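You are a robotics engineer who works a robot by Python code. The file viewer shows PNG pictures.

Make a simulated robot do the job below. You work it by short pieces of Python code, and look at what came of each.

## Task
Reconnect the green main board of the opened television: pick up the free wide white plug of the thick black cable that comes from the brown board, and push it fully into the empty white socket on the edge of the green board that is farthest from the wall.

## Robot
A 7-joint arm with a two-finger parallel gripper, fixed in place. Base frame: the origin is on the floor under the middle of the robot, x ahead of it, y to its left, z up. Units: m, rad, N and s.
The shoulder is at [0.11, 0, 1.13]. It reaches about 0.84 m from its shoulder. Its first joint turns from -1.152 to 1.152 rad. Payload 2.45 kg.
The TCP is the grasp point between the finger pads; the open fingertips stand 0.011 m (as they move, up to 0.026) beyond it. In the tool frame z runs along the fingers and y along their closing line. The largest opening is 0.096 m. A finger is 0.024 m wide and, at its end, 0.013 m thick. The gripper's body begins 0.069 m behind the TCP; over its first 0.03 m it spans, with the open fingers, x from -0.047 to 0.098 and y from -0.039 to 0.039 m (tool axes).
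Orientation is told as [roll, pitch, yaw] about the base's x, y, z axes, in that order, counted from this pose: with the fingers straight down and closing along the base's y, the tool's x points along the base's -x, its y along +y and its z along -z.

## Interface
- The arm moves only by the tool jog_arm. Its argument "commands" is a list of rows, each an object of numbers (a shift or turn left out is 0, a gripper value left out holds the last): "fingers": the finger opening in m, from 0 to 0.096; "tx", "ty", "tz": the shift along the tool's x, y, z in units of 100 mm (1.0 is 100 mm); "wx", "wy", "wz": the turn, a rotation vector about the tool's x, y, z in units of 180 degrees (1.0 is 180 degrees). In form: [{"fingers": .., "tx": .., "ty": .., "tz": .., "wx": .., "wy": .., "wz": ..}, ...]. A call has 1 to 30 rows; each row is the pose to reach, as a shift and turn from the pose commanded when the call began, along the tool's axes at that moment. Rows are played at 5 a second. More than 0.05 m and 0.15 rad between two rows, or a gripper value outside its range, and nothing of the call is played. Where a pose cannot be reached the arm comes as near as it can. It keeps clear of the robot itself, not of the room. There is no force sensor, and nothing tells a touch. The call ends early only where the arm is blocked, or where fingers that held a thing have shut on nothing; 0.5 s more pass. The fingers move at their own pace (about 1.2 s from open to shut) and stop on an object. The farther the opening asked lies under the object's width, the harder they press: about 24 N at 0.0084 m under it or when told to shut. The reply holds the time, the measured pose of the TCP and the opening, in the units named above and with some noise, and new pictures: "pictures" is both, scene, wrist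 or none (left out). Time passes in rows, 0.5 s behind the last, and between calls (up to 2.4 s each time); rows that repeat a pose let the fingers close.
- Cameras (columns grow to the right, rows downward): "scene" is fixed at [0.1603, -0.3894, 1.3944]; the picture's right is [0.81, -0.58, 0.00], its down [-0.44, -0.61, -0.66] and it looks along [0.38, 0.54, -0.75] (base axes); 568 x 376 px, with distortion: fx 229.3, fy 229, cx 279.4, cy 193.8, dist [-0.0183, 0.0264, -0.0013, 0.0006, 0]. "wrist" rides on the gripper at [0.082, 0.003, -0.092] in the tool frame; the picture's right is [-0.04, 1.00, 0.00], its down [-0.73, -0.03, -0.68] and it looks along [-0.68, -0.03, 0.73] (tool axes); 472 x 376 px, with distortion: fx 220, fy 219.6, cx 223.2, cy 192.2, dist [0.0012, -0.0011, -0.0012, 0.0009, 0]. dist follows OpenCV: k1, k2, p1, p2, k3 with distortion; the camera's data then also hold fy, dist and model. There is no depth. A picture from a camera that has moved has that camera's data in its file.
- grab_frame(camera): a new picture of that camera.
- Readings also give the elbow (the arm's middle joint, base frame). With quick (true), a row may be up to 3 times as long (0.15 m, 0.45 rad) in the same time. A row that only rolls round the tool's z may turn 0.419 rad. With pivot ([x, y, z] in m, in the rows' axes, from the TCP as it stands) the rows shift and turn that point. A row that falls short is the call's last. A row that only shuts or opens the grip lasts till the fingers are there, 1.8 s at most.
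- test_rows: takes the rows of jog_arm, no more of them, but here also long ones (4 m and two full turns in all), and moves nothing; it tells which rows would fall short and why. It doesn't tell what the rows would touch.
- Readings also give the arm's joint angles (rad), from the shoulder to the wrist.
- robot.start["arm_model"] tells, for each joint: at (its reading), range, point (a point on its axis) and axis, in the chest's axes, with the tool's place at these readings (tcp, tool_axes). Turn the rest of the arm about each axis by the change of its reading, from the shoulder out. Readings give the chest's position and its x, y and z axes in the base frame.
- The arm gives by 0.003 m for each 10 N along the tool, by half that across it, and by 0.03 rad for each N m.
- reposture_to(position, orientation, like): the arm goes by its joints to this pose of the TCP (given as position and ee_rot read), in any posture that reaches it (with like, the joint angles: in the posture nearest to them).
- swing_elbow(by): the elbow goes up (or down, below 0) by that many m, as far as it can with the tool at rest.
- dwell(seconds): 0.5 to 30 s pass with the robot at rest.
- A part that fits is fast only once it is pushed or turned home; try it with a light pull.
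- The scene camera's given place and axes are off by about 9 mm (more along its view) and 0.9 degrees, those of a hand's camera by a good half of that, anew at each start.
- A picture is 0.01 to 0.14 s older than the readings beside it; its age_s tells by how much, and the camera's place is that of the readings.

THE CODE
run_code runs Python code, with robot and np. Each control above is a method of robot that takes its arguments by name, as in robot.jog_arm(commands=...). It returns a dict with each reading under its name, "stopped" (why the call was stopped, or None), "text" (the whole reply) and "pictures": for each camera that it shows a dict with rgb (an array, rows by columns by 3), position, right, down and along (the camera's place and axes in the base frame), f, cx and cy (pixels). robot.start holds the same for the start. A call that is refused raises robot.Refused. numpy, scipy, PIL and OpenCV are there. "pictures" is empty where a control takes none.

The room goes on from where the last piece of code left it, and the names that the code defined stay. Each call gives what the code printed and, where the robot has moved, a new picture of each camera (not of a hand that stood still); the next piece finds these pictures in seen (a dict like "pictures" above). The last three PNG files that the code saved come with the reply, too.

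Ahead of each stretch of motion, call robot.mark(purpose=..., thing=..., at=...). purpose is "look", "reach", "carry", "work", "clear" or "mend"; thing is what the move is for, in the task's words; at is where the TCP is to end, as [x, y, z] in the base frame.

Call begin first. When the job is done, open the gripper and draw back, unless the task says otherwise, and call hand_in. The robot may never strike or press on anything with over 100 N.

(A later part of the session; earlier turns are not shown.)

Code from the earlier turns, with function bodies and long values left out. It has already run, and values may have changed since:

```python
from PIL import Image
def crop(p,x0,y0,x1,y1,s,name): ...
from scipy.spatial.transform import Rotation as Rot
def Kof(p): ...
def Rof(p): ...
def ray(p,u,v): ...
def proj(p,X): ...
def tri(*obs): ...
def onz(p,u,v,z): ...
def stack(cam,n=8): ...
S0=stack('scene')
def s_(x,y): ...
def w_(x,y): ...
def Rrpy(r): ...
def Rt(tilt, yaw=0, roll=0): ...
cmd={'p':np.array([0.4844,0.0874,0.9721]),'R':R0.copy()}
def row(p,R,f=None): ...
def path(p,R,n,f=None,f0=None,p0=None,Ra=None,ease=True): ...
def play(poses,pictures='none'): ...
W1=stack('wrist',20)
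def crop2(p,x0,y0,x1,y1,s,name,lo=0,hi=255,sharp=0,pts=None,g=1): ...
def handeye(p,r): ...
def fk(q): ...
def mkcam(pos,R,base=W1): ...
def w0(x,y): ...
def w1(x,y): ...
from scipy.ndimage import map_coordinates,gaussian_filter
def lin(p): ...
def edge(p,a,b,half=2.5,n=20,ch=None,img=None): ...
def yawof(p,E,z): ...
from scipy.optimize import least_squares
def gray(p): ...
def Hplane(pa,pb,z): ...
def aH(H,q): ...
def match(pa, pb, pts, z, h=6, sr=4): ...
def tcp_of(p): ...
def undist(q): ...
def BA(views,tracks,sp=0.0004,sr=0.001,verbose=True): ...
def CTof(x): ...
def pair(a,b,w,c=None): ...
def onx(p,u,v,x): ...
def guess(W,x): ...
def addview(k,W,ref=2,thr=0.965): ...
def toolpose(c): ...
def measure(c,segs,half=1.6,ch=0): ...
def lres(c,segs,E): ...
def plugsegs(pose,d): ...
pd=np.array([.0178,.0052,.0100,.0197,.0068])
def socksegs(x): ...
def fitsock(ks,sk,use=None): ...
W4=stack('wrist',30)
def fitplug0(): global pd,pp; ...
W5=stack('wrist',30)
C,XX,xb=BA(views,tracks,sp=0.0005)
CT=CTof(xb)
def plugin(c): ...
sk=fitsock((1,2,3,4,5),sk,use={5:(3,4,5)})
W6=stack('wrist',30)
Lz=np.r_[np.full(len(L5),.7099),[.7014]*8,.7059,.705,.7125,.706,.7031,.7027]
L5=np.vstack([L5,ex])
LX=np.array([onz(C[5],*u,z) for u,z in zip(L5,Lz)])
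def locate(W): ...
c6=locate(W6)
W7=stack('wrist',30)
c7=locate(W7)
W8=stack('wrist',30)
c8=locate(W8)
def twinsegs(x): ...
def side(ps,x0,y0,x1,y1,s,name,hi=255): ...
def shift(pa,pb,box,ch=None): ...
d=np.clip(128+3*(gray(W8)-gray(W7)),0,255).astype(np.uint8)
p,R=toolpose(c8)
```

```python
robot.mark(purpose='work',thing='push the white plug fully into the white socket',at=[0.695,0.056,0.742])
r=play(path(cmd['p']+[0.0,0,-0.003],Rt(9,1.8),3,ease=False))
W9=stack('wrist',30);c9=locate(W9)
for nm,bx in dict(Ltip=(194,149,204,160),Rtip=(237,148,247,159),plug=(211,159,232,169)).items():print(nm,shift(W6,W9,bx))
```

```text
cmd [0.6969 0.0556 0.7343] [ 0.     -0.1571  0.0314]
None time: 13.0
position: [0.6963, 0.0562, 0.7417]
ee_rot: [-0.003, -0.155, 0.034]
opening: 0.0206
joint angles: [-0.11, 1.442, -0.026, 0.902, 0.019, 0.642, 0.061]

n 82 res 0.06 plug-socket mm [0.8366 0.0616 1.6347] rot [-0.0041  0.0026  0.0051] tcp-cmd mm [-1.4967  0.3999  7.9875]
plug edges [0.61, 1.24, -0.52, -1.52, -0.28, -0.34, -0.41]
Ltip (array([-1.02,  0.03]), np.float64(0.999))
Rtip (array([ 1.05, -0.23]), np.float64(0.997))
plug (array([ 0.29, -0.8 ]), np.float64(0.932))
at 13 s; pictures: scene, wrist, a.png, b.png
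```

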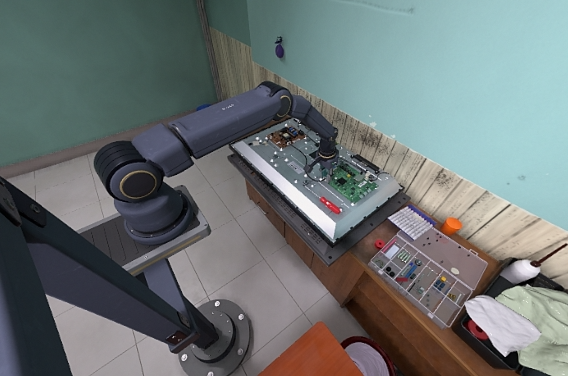

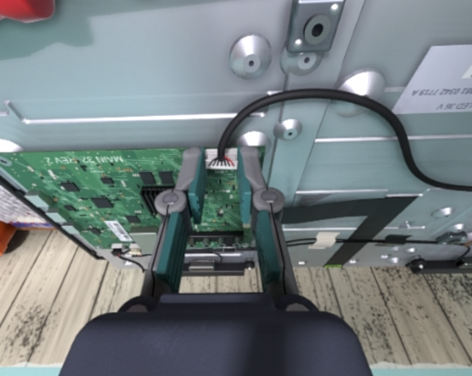

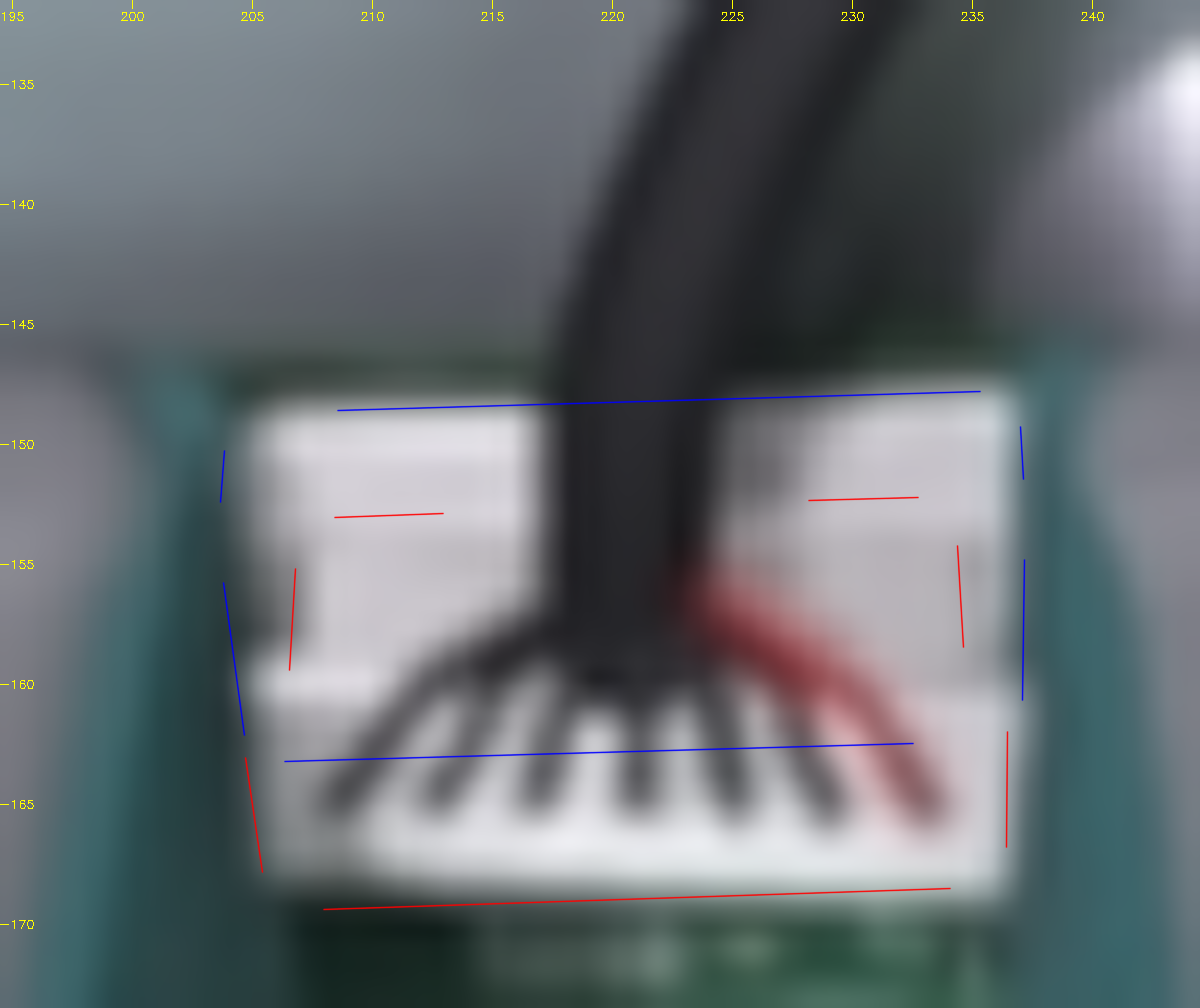

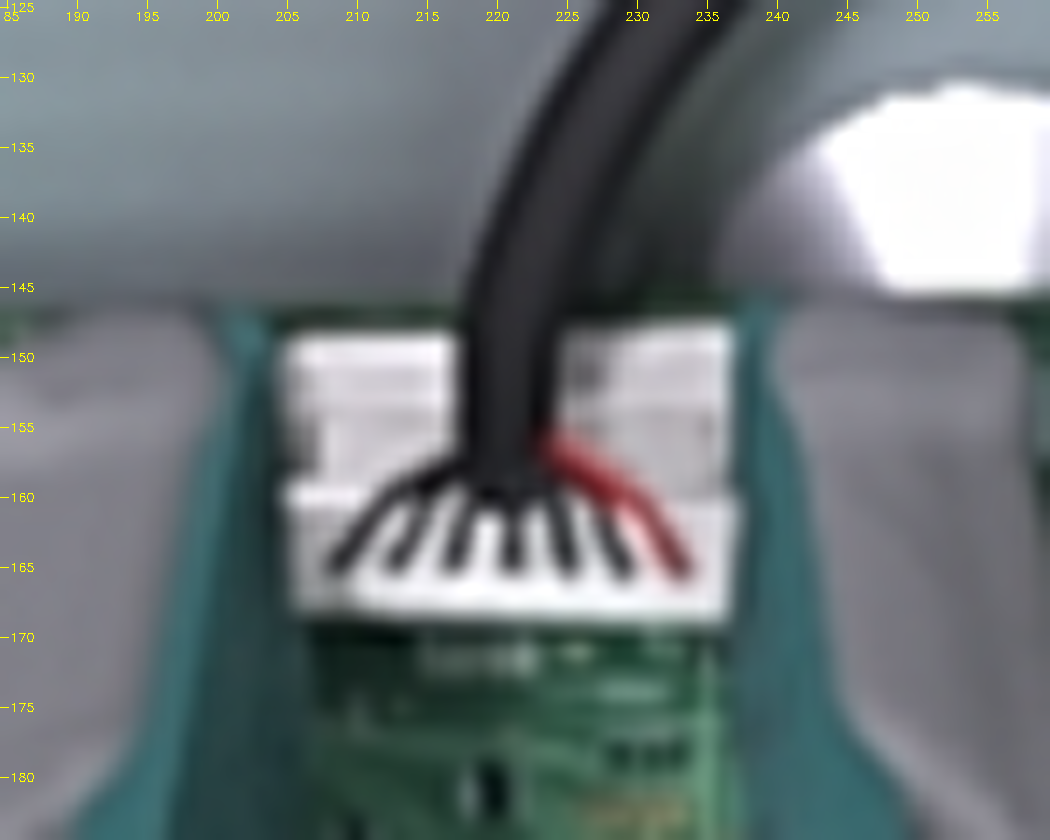

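```python
robot.mark(purpose='mend',thing='white plug: grip it higher so the fingertips clear the socket',at=[0.695,0.056,0.7465])
a=cmd['p'].copy();Rg=Rt(9,1.8)
r=play([(a+[0,0,0.004],Rg,None),(a+[0,0,0.0076],Rg,None),(a+[0,0,0.0076],Rg,0.026),(a+[-0.0001,0,0.0098],Rg,None),(a+[-0.0002,0,0.0118],Rg,None)])
W10=stack('wrist',30);c10=locate(W10)
print(match(c9,c10,np.array([[221,163.],[212,164],[230,164]]),0.720,h=4,sr=2)[:,:2]-aH(Hplane(c9,c10,.720),np.array([[221,163.],[212,164],[230,164]])))
```

```text
cmd [0.6967 0.0556 0.7461] [ 0.     -0.1571  0.0314]
None time: 14.9
position: [0.6954, 0.055, 0.7453]
ee_rot: [-0.003, -0.157, 0.034]
opening: 0.0262
joint angles: [-0.11, 1.424, -0.024, 0.927, 0.019, 0.634, 0.059]

n 84 res 0.06 plug-socket mm [-0.0273 -0.5148  5.8652] rot [-0.0032  0.0006  0.0054] tcp-cmd mm [-2.2237 -0.2062  0.4117]
plug edges [0.15, -0.6, 0.62, 0.04, -1.01, -0.56, 0.64]
[[ 0.124  -0.2588]
 [ 0.0133 -0.1687]
 [ 0.1654 -0.2936]]
at 15 s; pictures: scene, wrist, a.png, b.png
```

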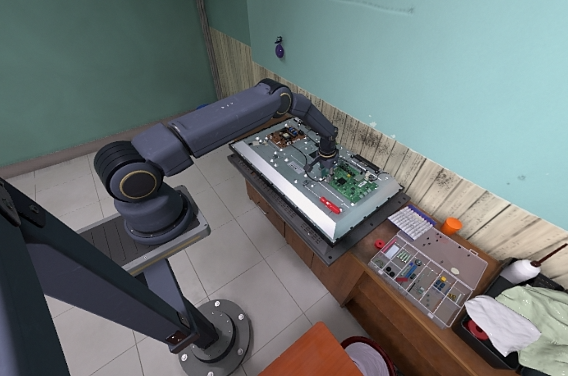

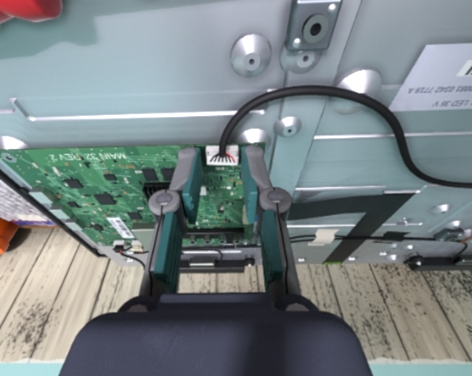

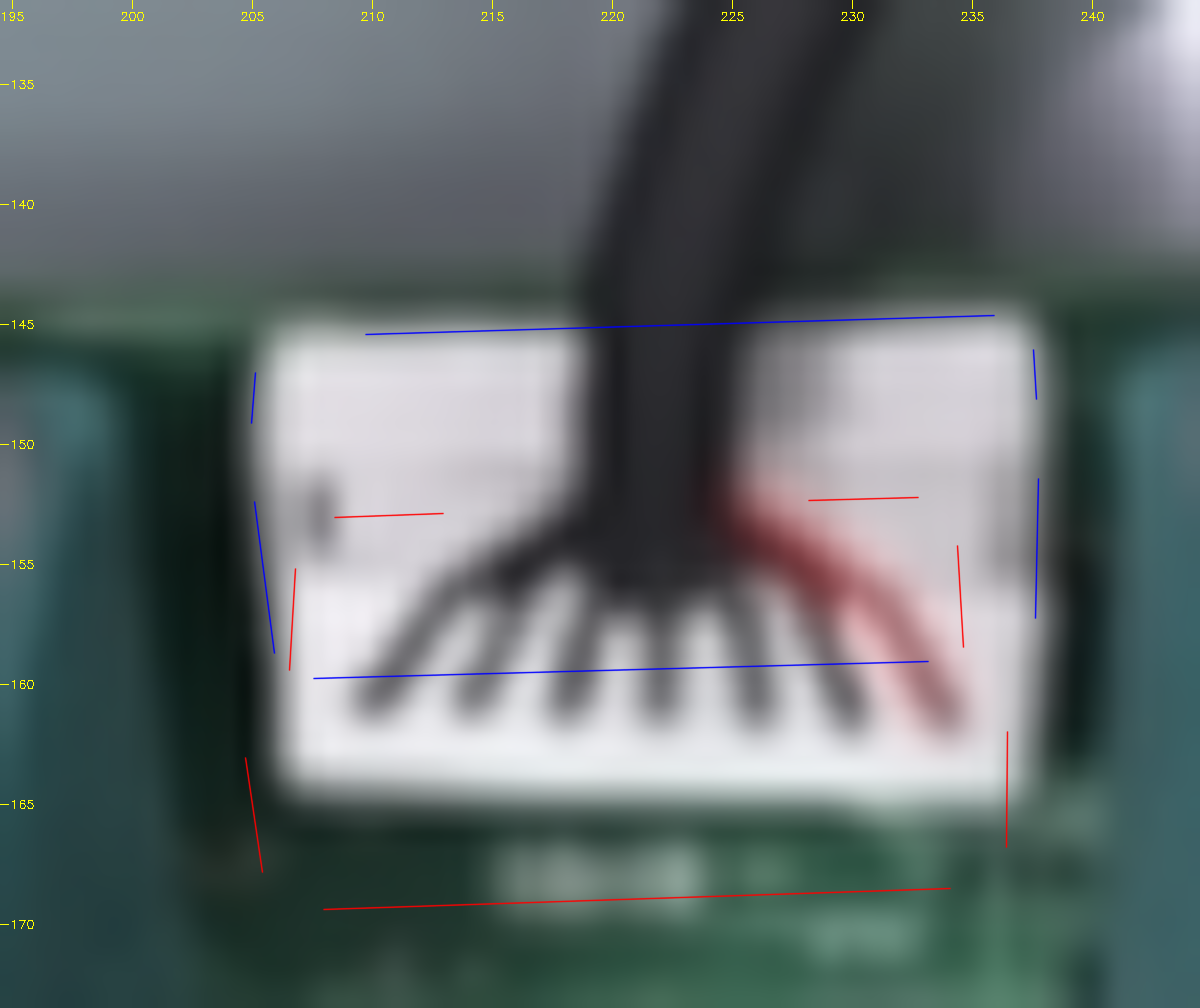

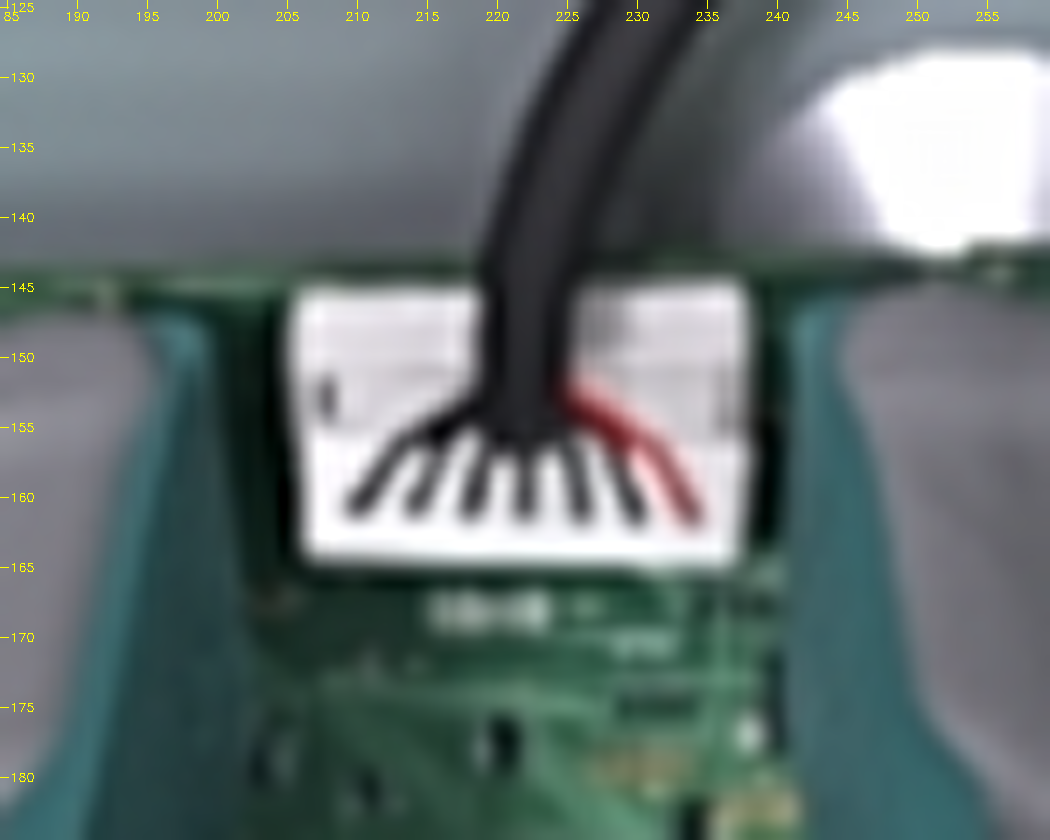

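```python
def top(c):
    # height of plug top over the socket base if centred, and its yaw, from the rear top edge
    R=Rot.from_euler('z',sk[3]).as_matrix()
    g=c['rgb'][:,:,0].astype(float);v=np.argmin(np.diff(g[158:174,212:230].mean(1)))+158.5
    E=edge(c,(210,v),(232,v),half=1.8,ch=0)
    Z=[]
    for e in E:
        o,d=ray(c,*e);o=R.T@(o-sk[:3]);d=R.T@d;Z.append(o+d*(pd[4]/2-o[0])/d[0])
    Z=np.array(Z);k=np.polyfit(Z[:,1],Z[:,2],1);return 'top %.2f mm slope %.3f row %.2f'%(k[1]*1000,k[0],E[:,1].mean())
for c in(c6,c7,c8,c9,c10):print(top(c))
robot.mark(purpose='mend',thing='white plug: grip its top edge',at=[0.695,0.056,0.746])
a=cmd['p']+[0.0001,0.0003,0]
r=play([(a,Rg,0.026),(a,Rg,0.012),(a,Rg,0.012)])
W11=stack('wrist',30);c11=locate(W11);print(top(c11))
for nm,bx in dict(Ltip=(194,149,204,160),Rtip=(237,148,247,159)).items():print(nm,shift(W6,W11,bx))
```

```text
top 15.41 mm slope 0.005 row 168.99
top 12.79 mm slope 0.014 row 169.03
top 12.25 mm slope -0.003 row 168.96
top 11.20 mm slope 0.078 row 168.60
top 11.03 mm slope 0.067 row 164.75
cmd [0.6968 0.0559 0.7461] [ 0.     -0.1571  0.0314]
None time: 16.4
position: [0.6954, 0.0554, 0.7454]
ee_rot: [-0.003, -0.157, 0.034]
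opening: 0.0205
joint angles: [-0.11, 1.424, -0.024, 0.929, 0.019, 0.634, 0.061]

n 86 res 0.061 plug-socket mm [-0.071  -0.0962  5.9125] rot [-0.0027  0.0006  0.0051] tcp-cmd mm [-2.3677 -0.1015  0.4598]
plug edges [1.28, -1.44, 1.06, -1.17, -1.07, 0.64, 0.63]
top 11.02 mm slope 0.068 row 164.75
Ltip (array([-0.5 ,  0.01]), np.float64(0.998))
Rtip (array([ 0.58, -0.02]), np.float64(0.996))
at 16 s; pictures: scene, wrist, a.png, b.png
```

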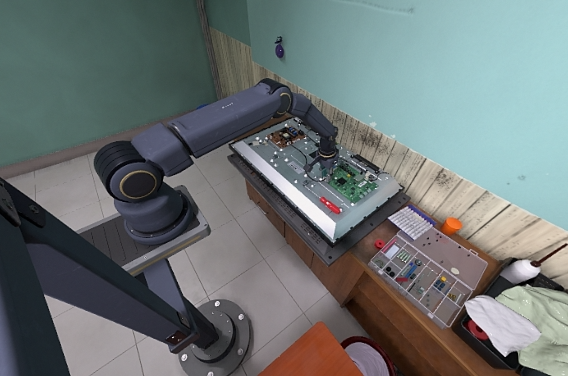

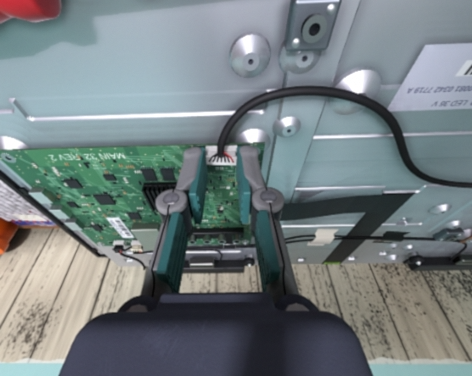

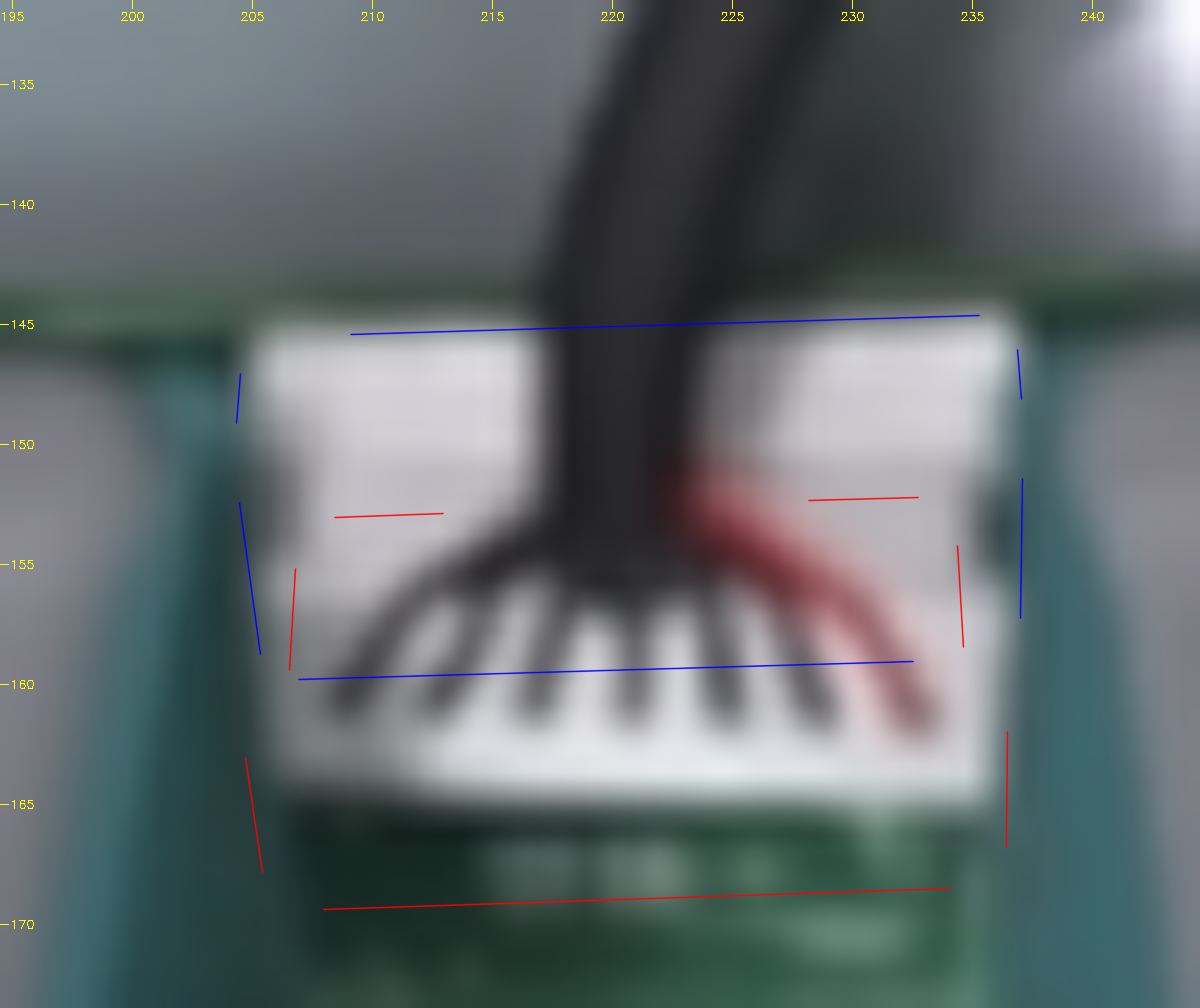

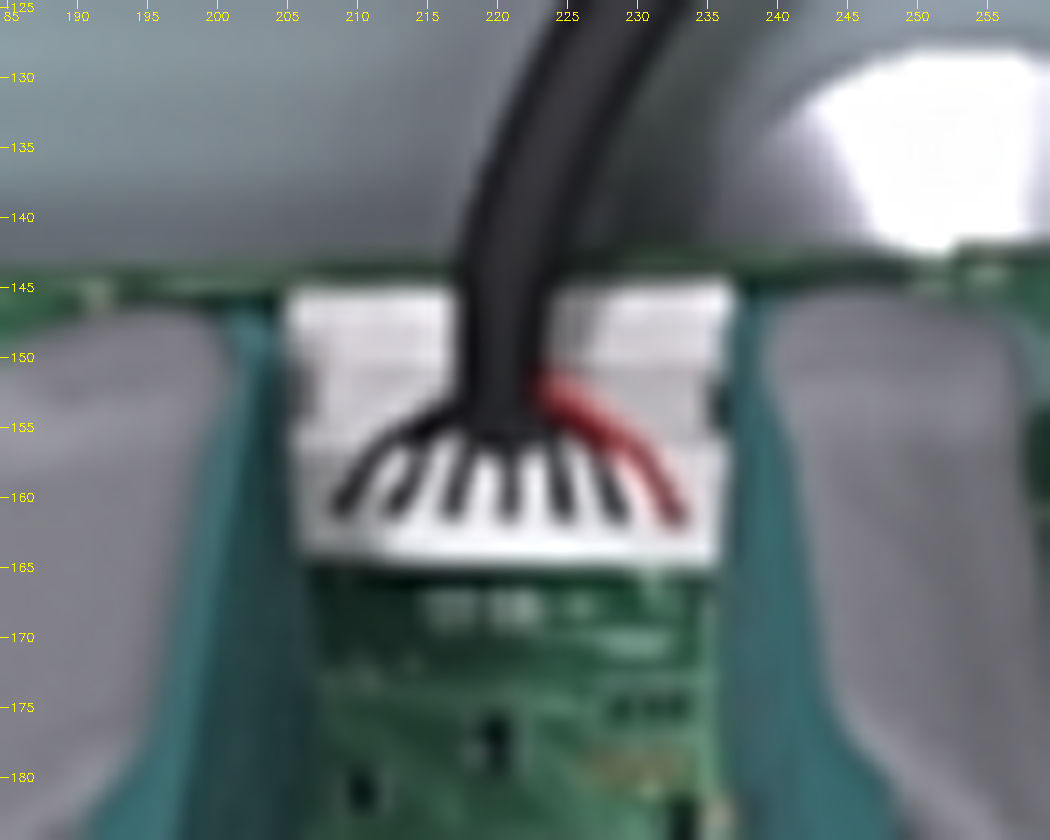

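```python
robot.mark(purpose='work',thing='push the white plug fully into the white socket',at=[0.695,0.056,0.7445])
a=cmd['p']+[0,-0.0001,0];Rg=Rt(9,5.3)
r=play([(a,Rt(9,3.6),None),(a+[0,0,-0.0002],Rg,None),(a+[0,0,-0.0012],Rg,None),(a+[0,0,-0.0028],Rg,None),(a+[0,0,-0.0044],Rg,None),(a+[0,0,-0.0058],Rg,None)])
W12=stack('wrist',30);c12=locate(W12);print(top(c12))
for nm,bx in dict(Ltip=(194,149,204,160),Rtip=(237,148,247,159),plug=(211,155,232,165)).items():print(nm,shift(W11,W12,bx))
```

```text
cmd [0.6968 0.0558 0.7403] [ 0.     -0.1571  0.0925]
None time: 17.8
position: [0.6957, 0.0555, 0.7451]
ee_rot: [0.001, -0.156, 0.089]
opening: 0.0205
joint angles: [-0.096, 1.426, -0.003, 0.923, 0.007, 0.635, 0.002]

n 86 res 0.048 plug-socket mm [0.235  0.1425 5.6444] rot [-0.0004  0.      0.0611] tcp-cmd mm [-2.1783 -0.0726  5.9944]
plug edges [0.17, -1.43, 1.03, -1.02, -1.09, 0.56, 0.16]
top 11.04 mm slope 0.005 row 164.73
Ltip (array([0.19, 0.01]), np.float64(0.999))
Rtip (array([-0.07,  0.03]), np.float64(0.989))
plug (array([0.06, 0.15]), np.float64(0.985))
at 18 s; pictures: scene, wrist, a.png, b.png
```

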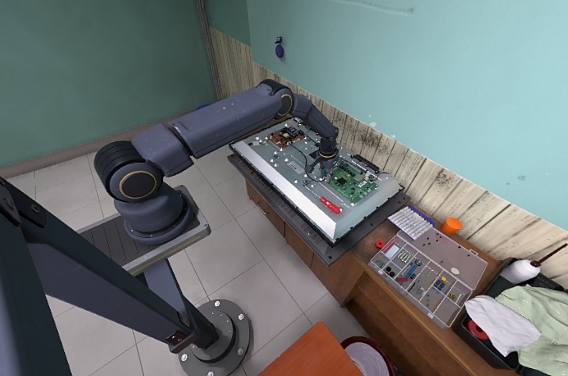

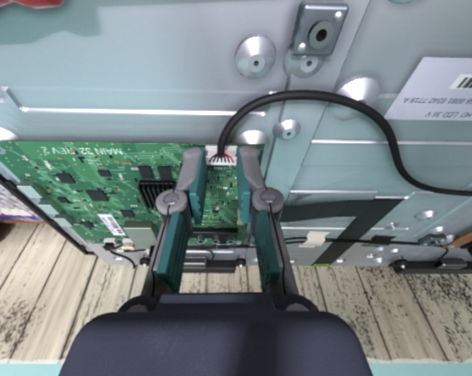

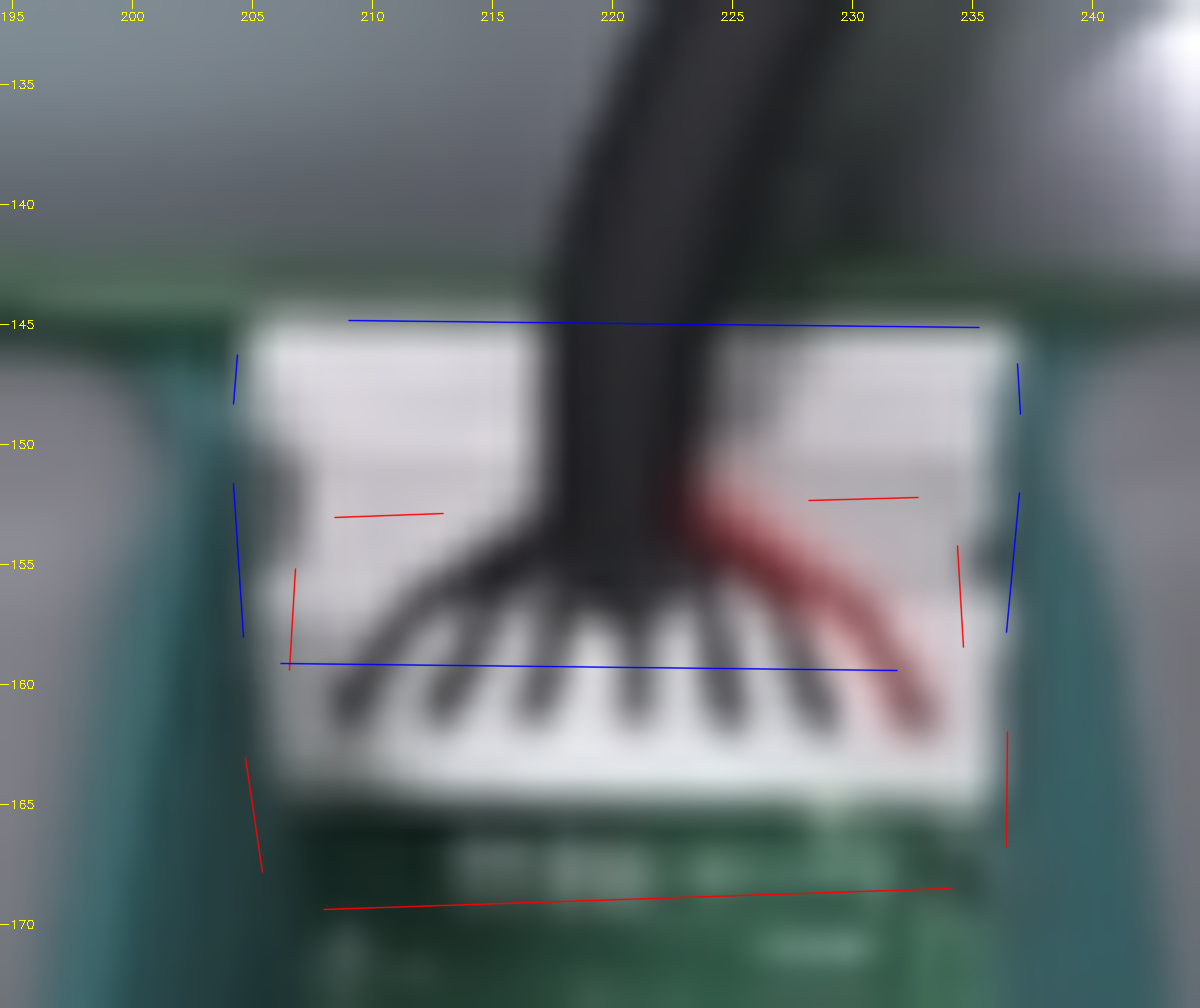

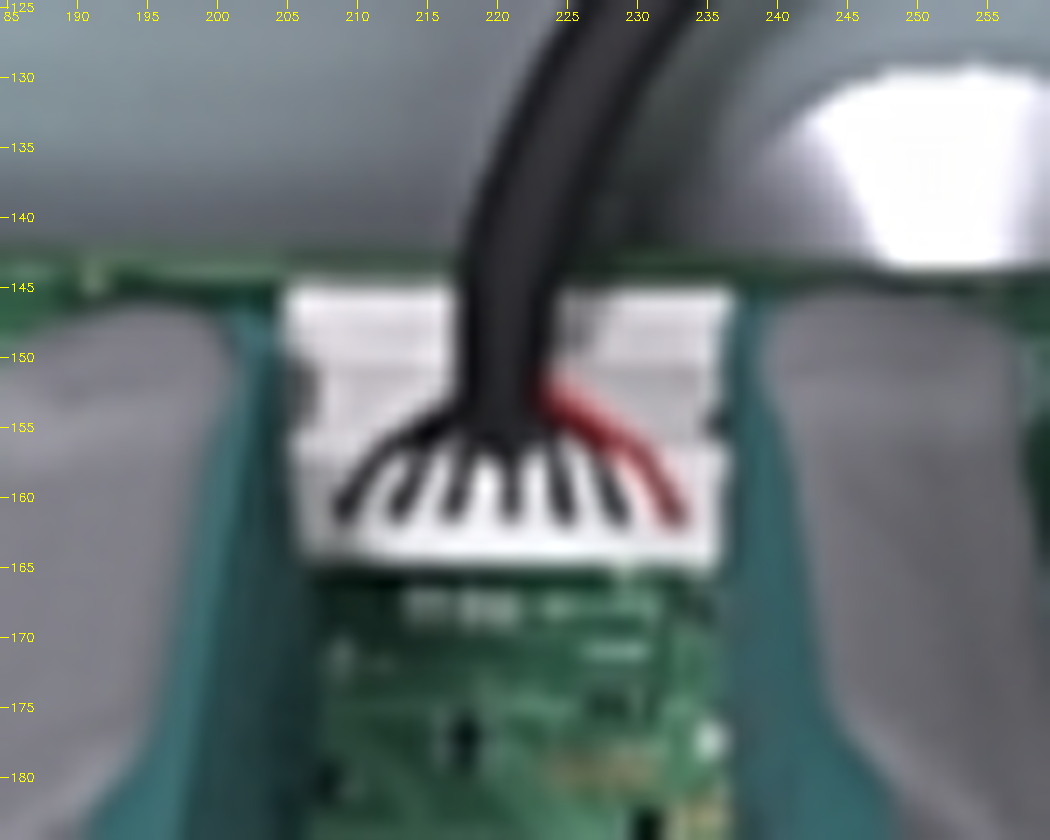

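```python
robot.mark(purpose='work',thing='push the white plug fully into the white socket',at=[0.695,0.056,0.7445])
r=play(path(cmd['p']+[0.0,0,-0.003],Rg,3,ease=False))
W13=stack('wrist',30);c13=locate(W13);print(top(c13))
for nm,bx in dict(Ltip=(194,149,204,160),Rtip=(237,148,247,159),plug=(211,155,232,165)).items():print(nm,shift(W12,W13,bx))
```

```text
cmd [0.6968 0.0558 0.7373] [ 0.     -0.1571  0.0925]
None time: 18.8
position: [0.6958, 0.055, 0.7455]
ee_rot: [0.001, -0.161, 0.086]
opening: 0.0205
joint angles: [-0.096, 1.431, -0.005, 0.92, 0.007, 0.632, 0.005]

n 82 res 0.069 plug-socket mm [0.7486 0.1431 3.9455] rot [-0.0001 -0.0024  0.0589] tcp-cmd mm [-1.7356 -0.0803  7.2862]
plug edges [-1.26, -0.62, 1.0, -1.15, -0.94, 0.41, -1.39]
top 11.02 mm slope 0.021 row 166.00
Ltip (array([ 0.13, -0.08]), np.float64(0.999))
Rtip (array([-0.11,  0.05]), np.float64(0.994))
plug (array([0.02, 1.19]), np.float64(0.989))
at 19 s; pictures: scene, wrist, a.png, b.png
```

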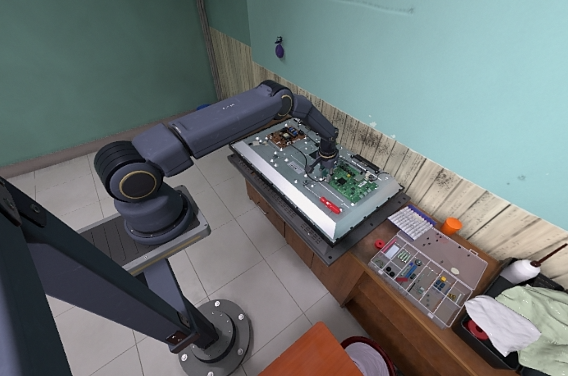

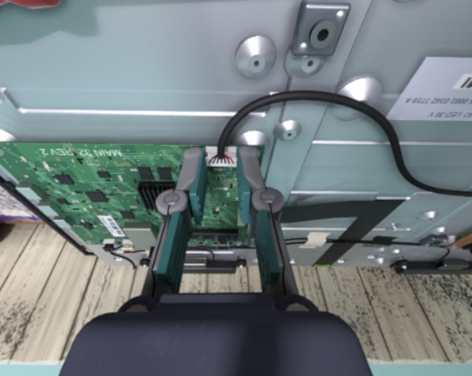

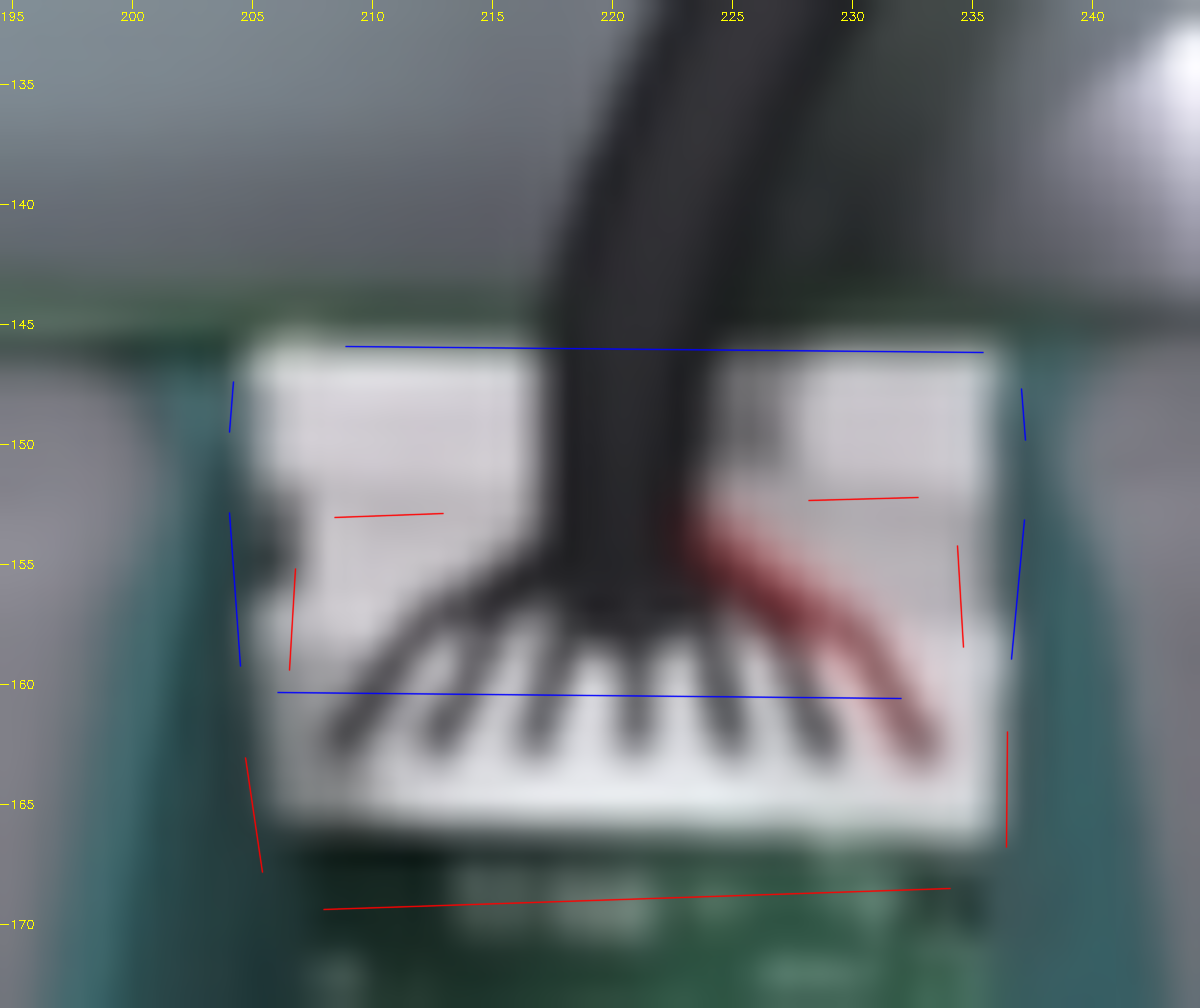

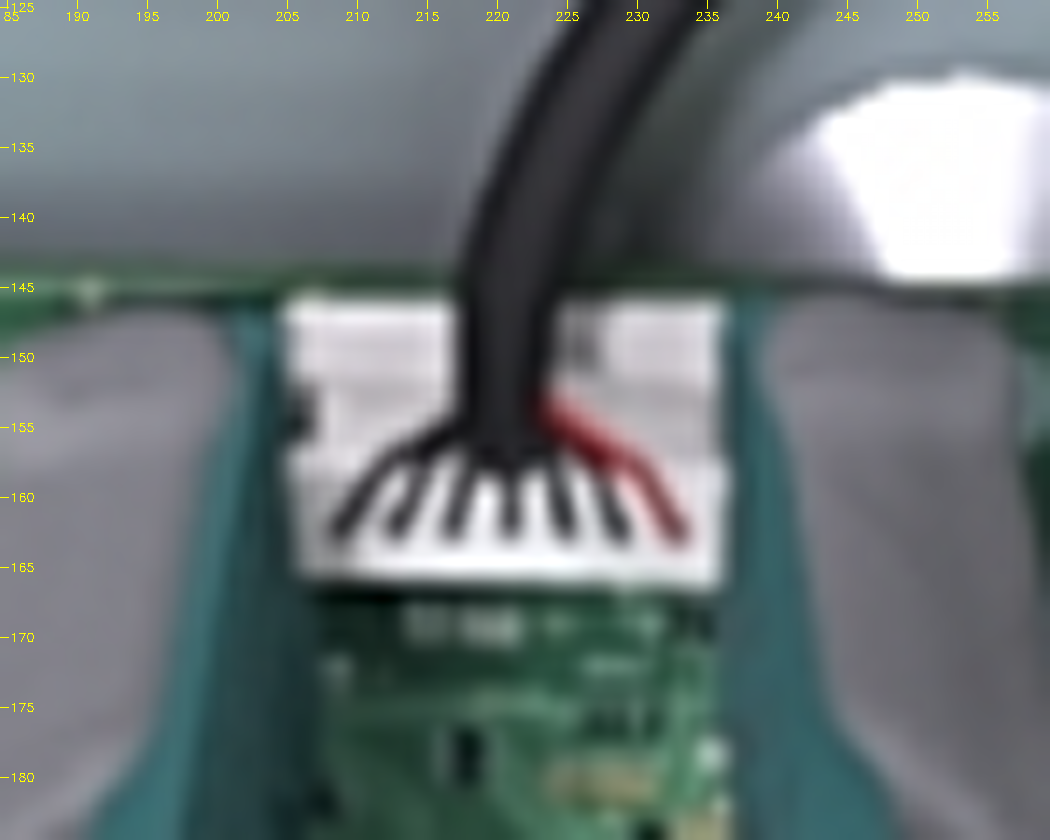

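```python
robot.mark(purpose='work',thing='check the white plug with a light pull',at=[0.695,0.056,0.7455])
a=cmd['p'].copy()
r=play([(a+[0.0002,0,0.003],Rg,None),(a+[0.0004,0,0.0058],Rg,None),(a+[0.0005,0,0.0072],Rg,None),(a+[0.0005,0,0.0081],Rg,None)])
W14=stack('wrist',30);c14=locate(W14);print(top(c14))
for nm,bx in dict(Ltip=(194,149,204,160),Rtip=(237,148,247,159),plug=(211,156,232,166)).items():print(nm,shift(W13,W14,bx))
```

```text
cmd [0.6973 0.0558 0.7454] [ 0.     -0.1571  0.0925]
None time: 19.7
position: [0.6957, 0.0549, 0.7457]
ee_rot: [0.0, -0.161, 0.087]
opening: 0.0205
joint angles: [-0.096, 1.429, -0.005, 0.923, 0.007, 0.628, 0.005]

n 80 res 0.06 plug-socket mm [0.652  0.0747 4.04  ] rot [-0.001  -0.0025  0.059 ] tcp-cmd mm [-2.339  -0.1209 -0.7217]
plug edges [-1.25, -0.33, 0.98, -1.07, -0.91, 0.51, -1.38]
top 11.15 mm slope 0.037 row 166.15
Ltip (array([ 0.14, -0.01]), np.float64(1.0))
Rtip (array([-0.16,  0.01]), np.float64(0.997))
plug (array([-0.01,  0.02]), np.float64(0.995))
at 20 s; pictures: scene, wrist, a.png, b.png
```

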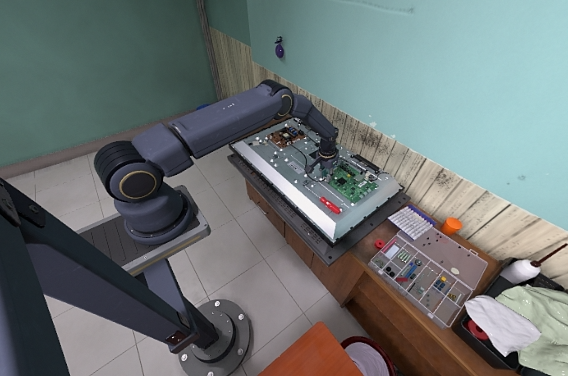

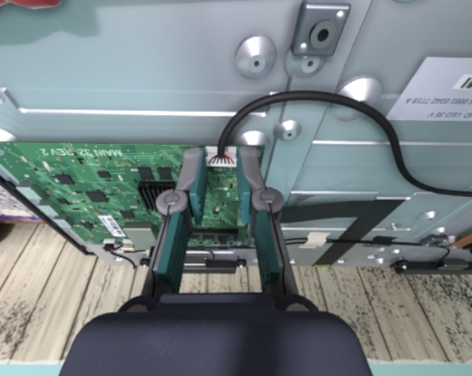

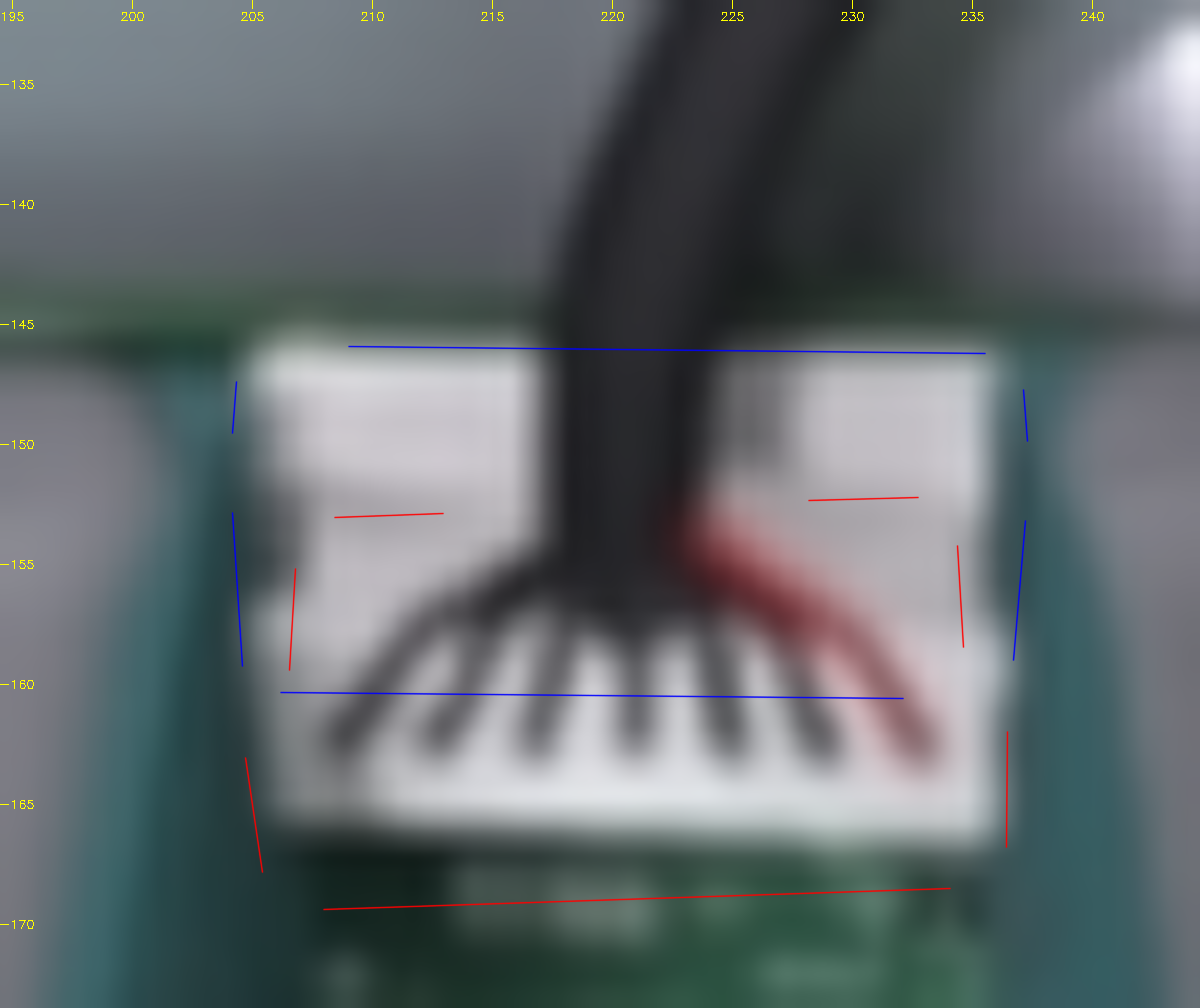

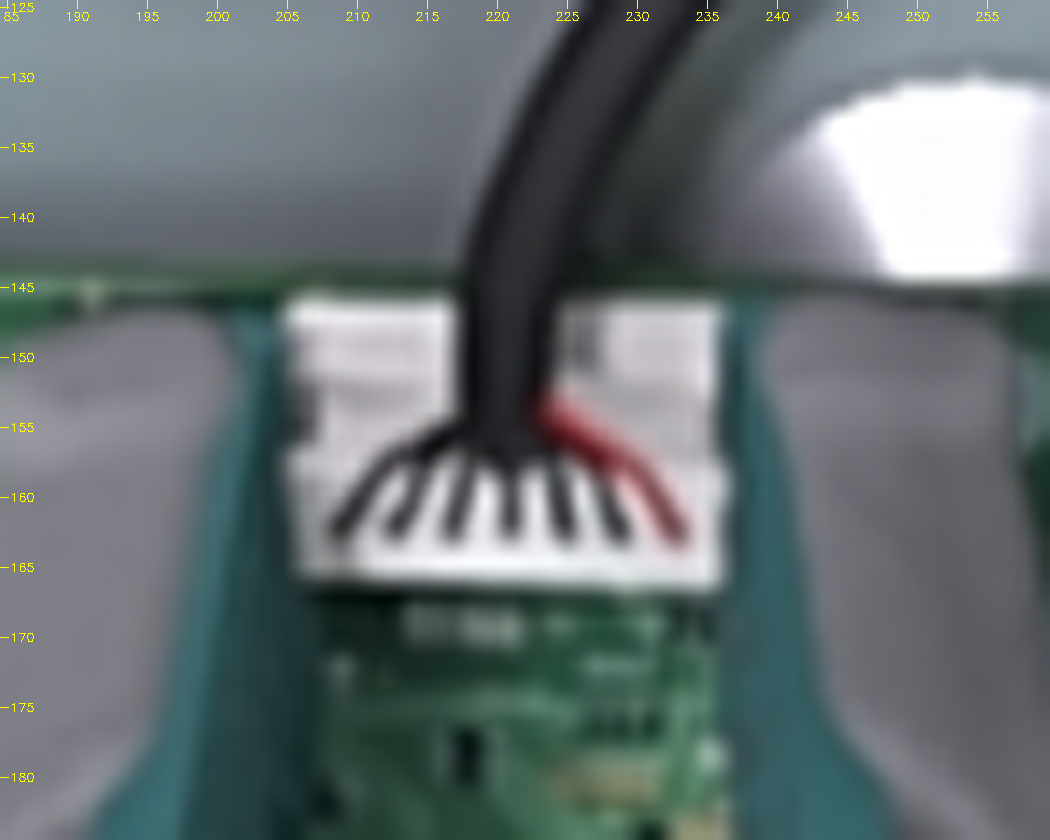

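```python
robot.mark(purpose='work',thing='check the white plug with a light pull',at=[0.695,0.056,0.7455])
r=play(path(cmd['p']+[0.0,0,0.0009],Rg,1))
W15=stack('wrist',30);c15=locate(W15);print(top(c15))
for nm,bx in dict(Ltip=(194,149,204,160),Rtip=(237,148,247,159),plug=(211,156,232,166)).items():print(nm,shift(W14,W15,bx))
```

```text
cmd [0.6973 0.0558 0.7463] [ 0.     -0.1571  0.0925]
None time: 20.0
position: [0.6956, 0.0549, 0.7458]
ee_rot: [0.0, -0.161, 0.087]
opening: 0.0205
joint angles: [-0.096, 1.428, -0.005, 0.925, 0.007, 0.628, 0.005]

n 81 res 0.06 plug-socket mm [0.6246 0.0741 4.0834] rot [-0.001  -0.0028  0.0591] tcp-cmd mm [-2.3752 -0.1221 -1.5795]
plug edges [-1.25, -0.42, 0.98, -1.07, -0.95, 0.51, -1.38]
top 11.16 mm slope 0.036 row 166.14
Ltip (array([0.  , 0.01]), np.float64(1.0))
Rtip (array([-0.  , -0.01]), np.float64(1.0))
plug (array([ 0.01, -0.02]), np.float64(1.0))
at 20 s; pictures: scene, wrist, a.png, b.png
```

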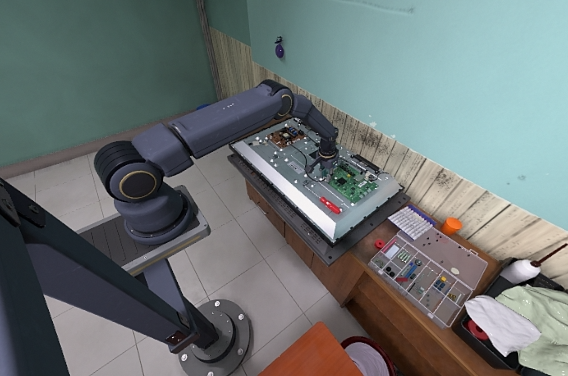

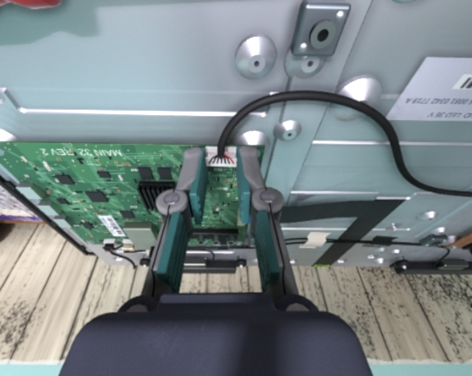

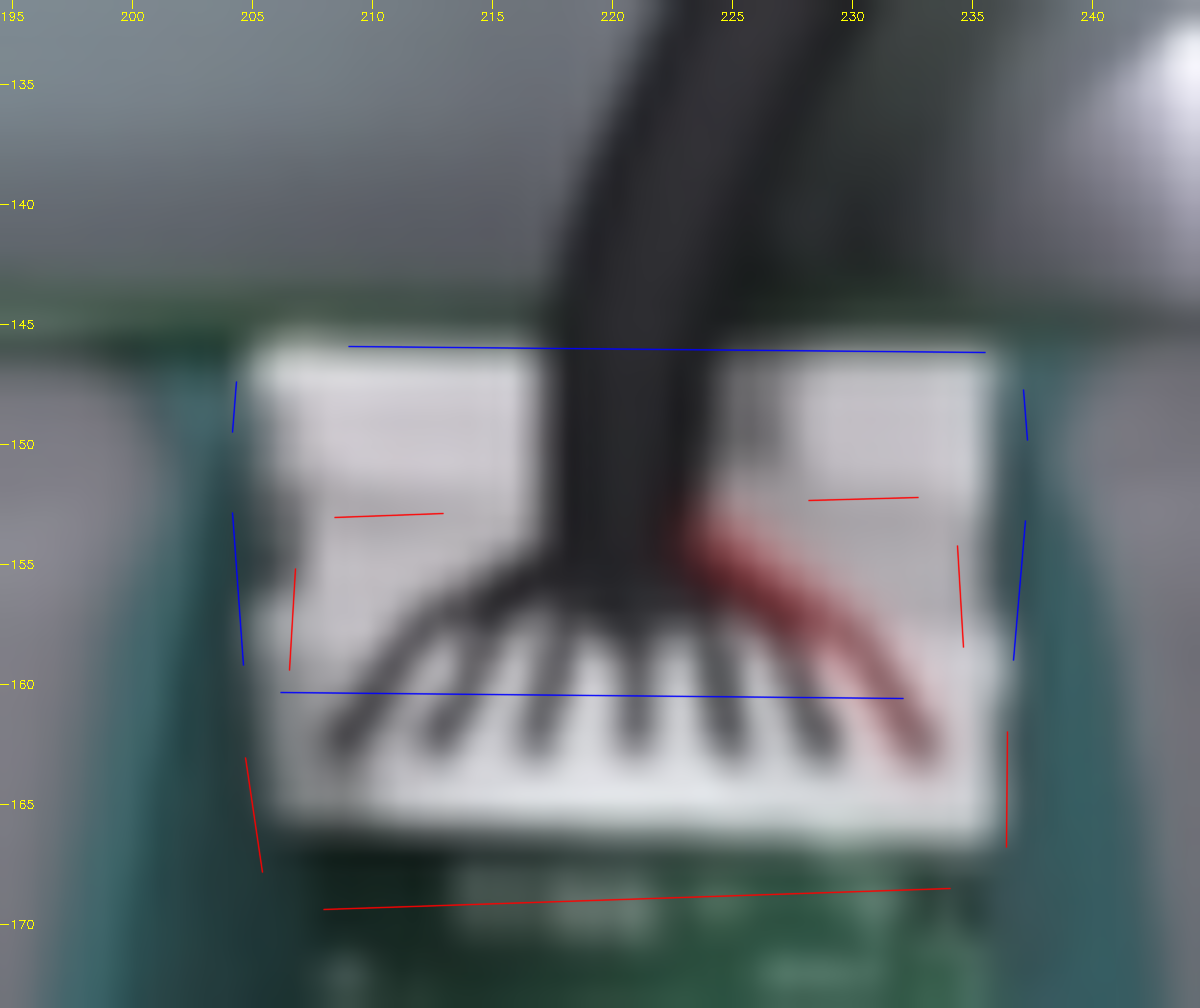

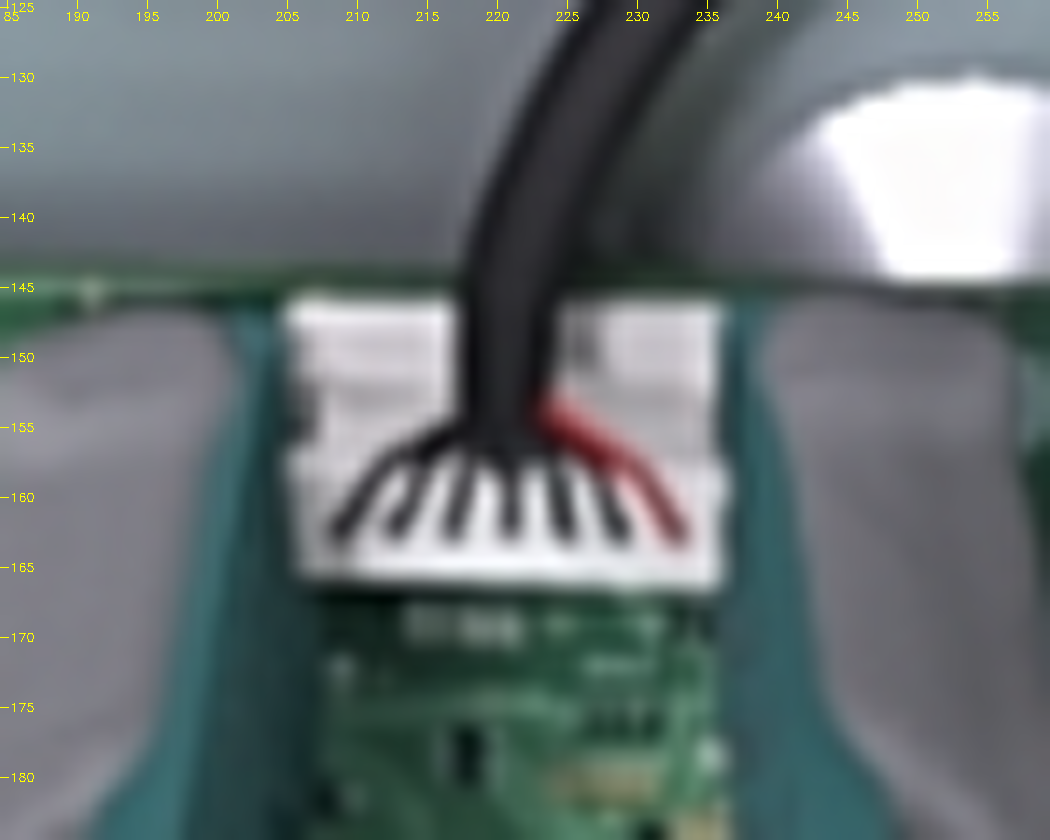

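```python
end=np.array([0.665,0.056,0.86])
robot.mark(purpose='clear',thing='white plug seated in the socket',at=list(map(float,end)))
a=cmd['p']+[0,0,-0.0021]
poses=[(a,Rg,None),(a,Rg,0.034)]
b=a+[0,0,0.06];n=8
for i in range(1,n+1):
    s=0.5-0.5*np.cos(np.pi*i/n)
    poses.append(((1-s)**2*a+2*s*(1-s)*b+s*s*end,Rg,0.034 if i<2 else min(0.096,0.034+0.012*(i-1))))
r=play(poses)
W16=stack('wrist',30);S16=stack('scene')
G=guess(W16,xb);u=proj(G,sk[:3])[0];print(u)
m=match(C[5],G,L5,Lz,h=7,sr=4);ok=m[:,2]>0.93
def cam(x):return mkcam(G['position']+x[:3],Rot.from_rotvec(x[3:]).as_matrix()@Rof(G),W16)
s=least_squares(lambda x:(proj(cam(x),LX[ok])-m[ok,:2]).ravel(),np.zeros(6),loss='soft_l1',f_scale=.1,x_scale=1e-3);c16=cam(s.x)
ps_=np.r_[sk[:3]+[0,0,0.011-pd[2]],0,0,sk[3]]
x,y=u.astype(int)
crop2(W16,x-22,y-14,x+22,y+22,24,'a.png',sharp=.7,pts=[(proj(c16,s_),(255,0,0)) for s_ in plugsegs(ps_,pd)[4:]]+[(proj(c16,socksegs(sk)[0]),(0,0,255))])
side([S0,S16],220,100,440,280,3,'b.png')
```

```text
cmd [0.665 0.056 0.86 ] [ 0.     -0.1571  0.0925]
None time: 22.7
position: [0.6629, 0.0541, 0.8602]
ee_rot: [0.0, -0.162, 0.096]
opening: 0.096
joint angles: [-0.101, 1.045, -0.003, 1.325, 0.003, 0.609, 0.002]

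[220.5376 103.7289]
at 23 s; pictures: scene, wrist, a.png, b.png
```

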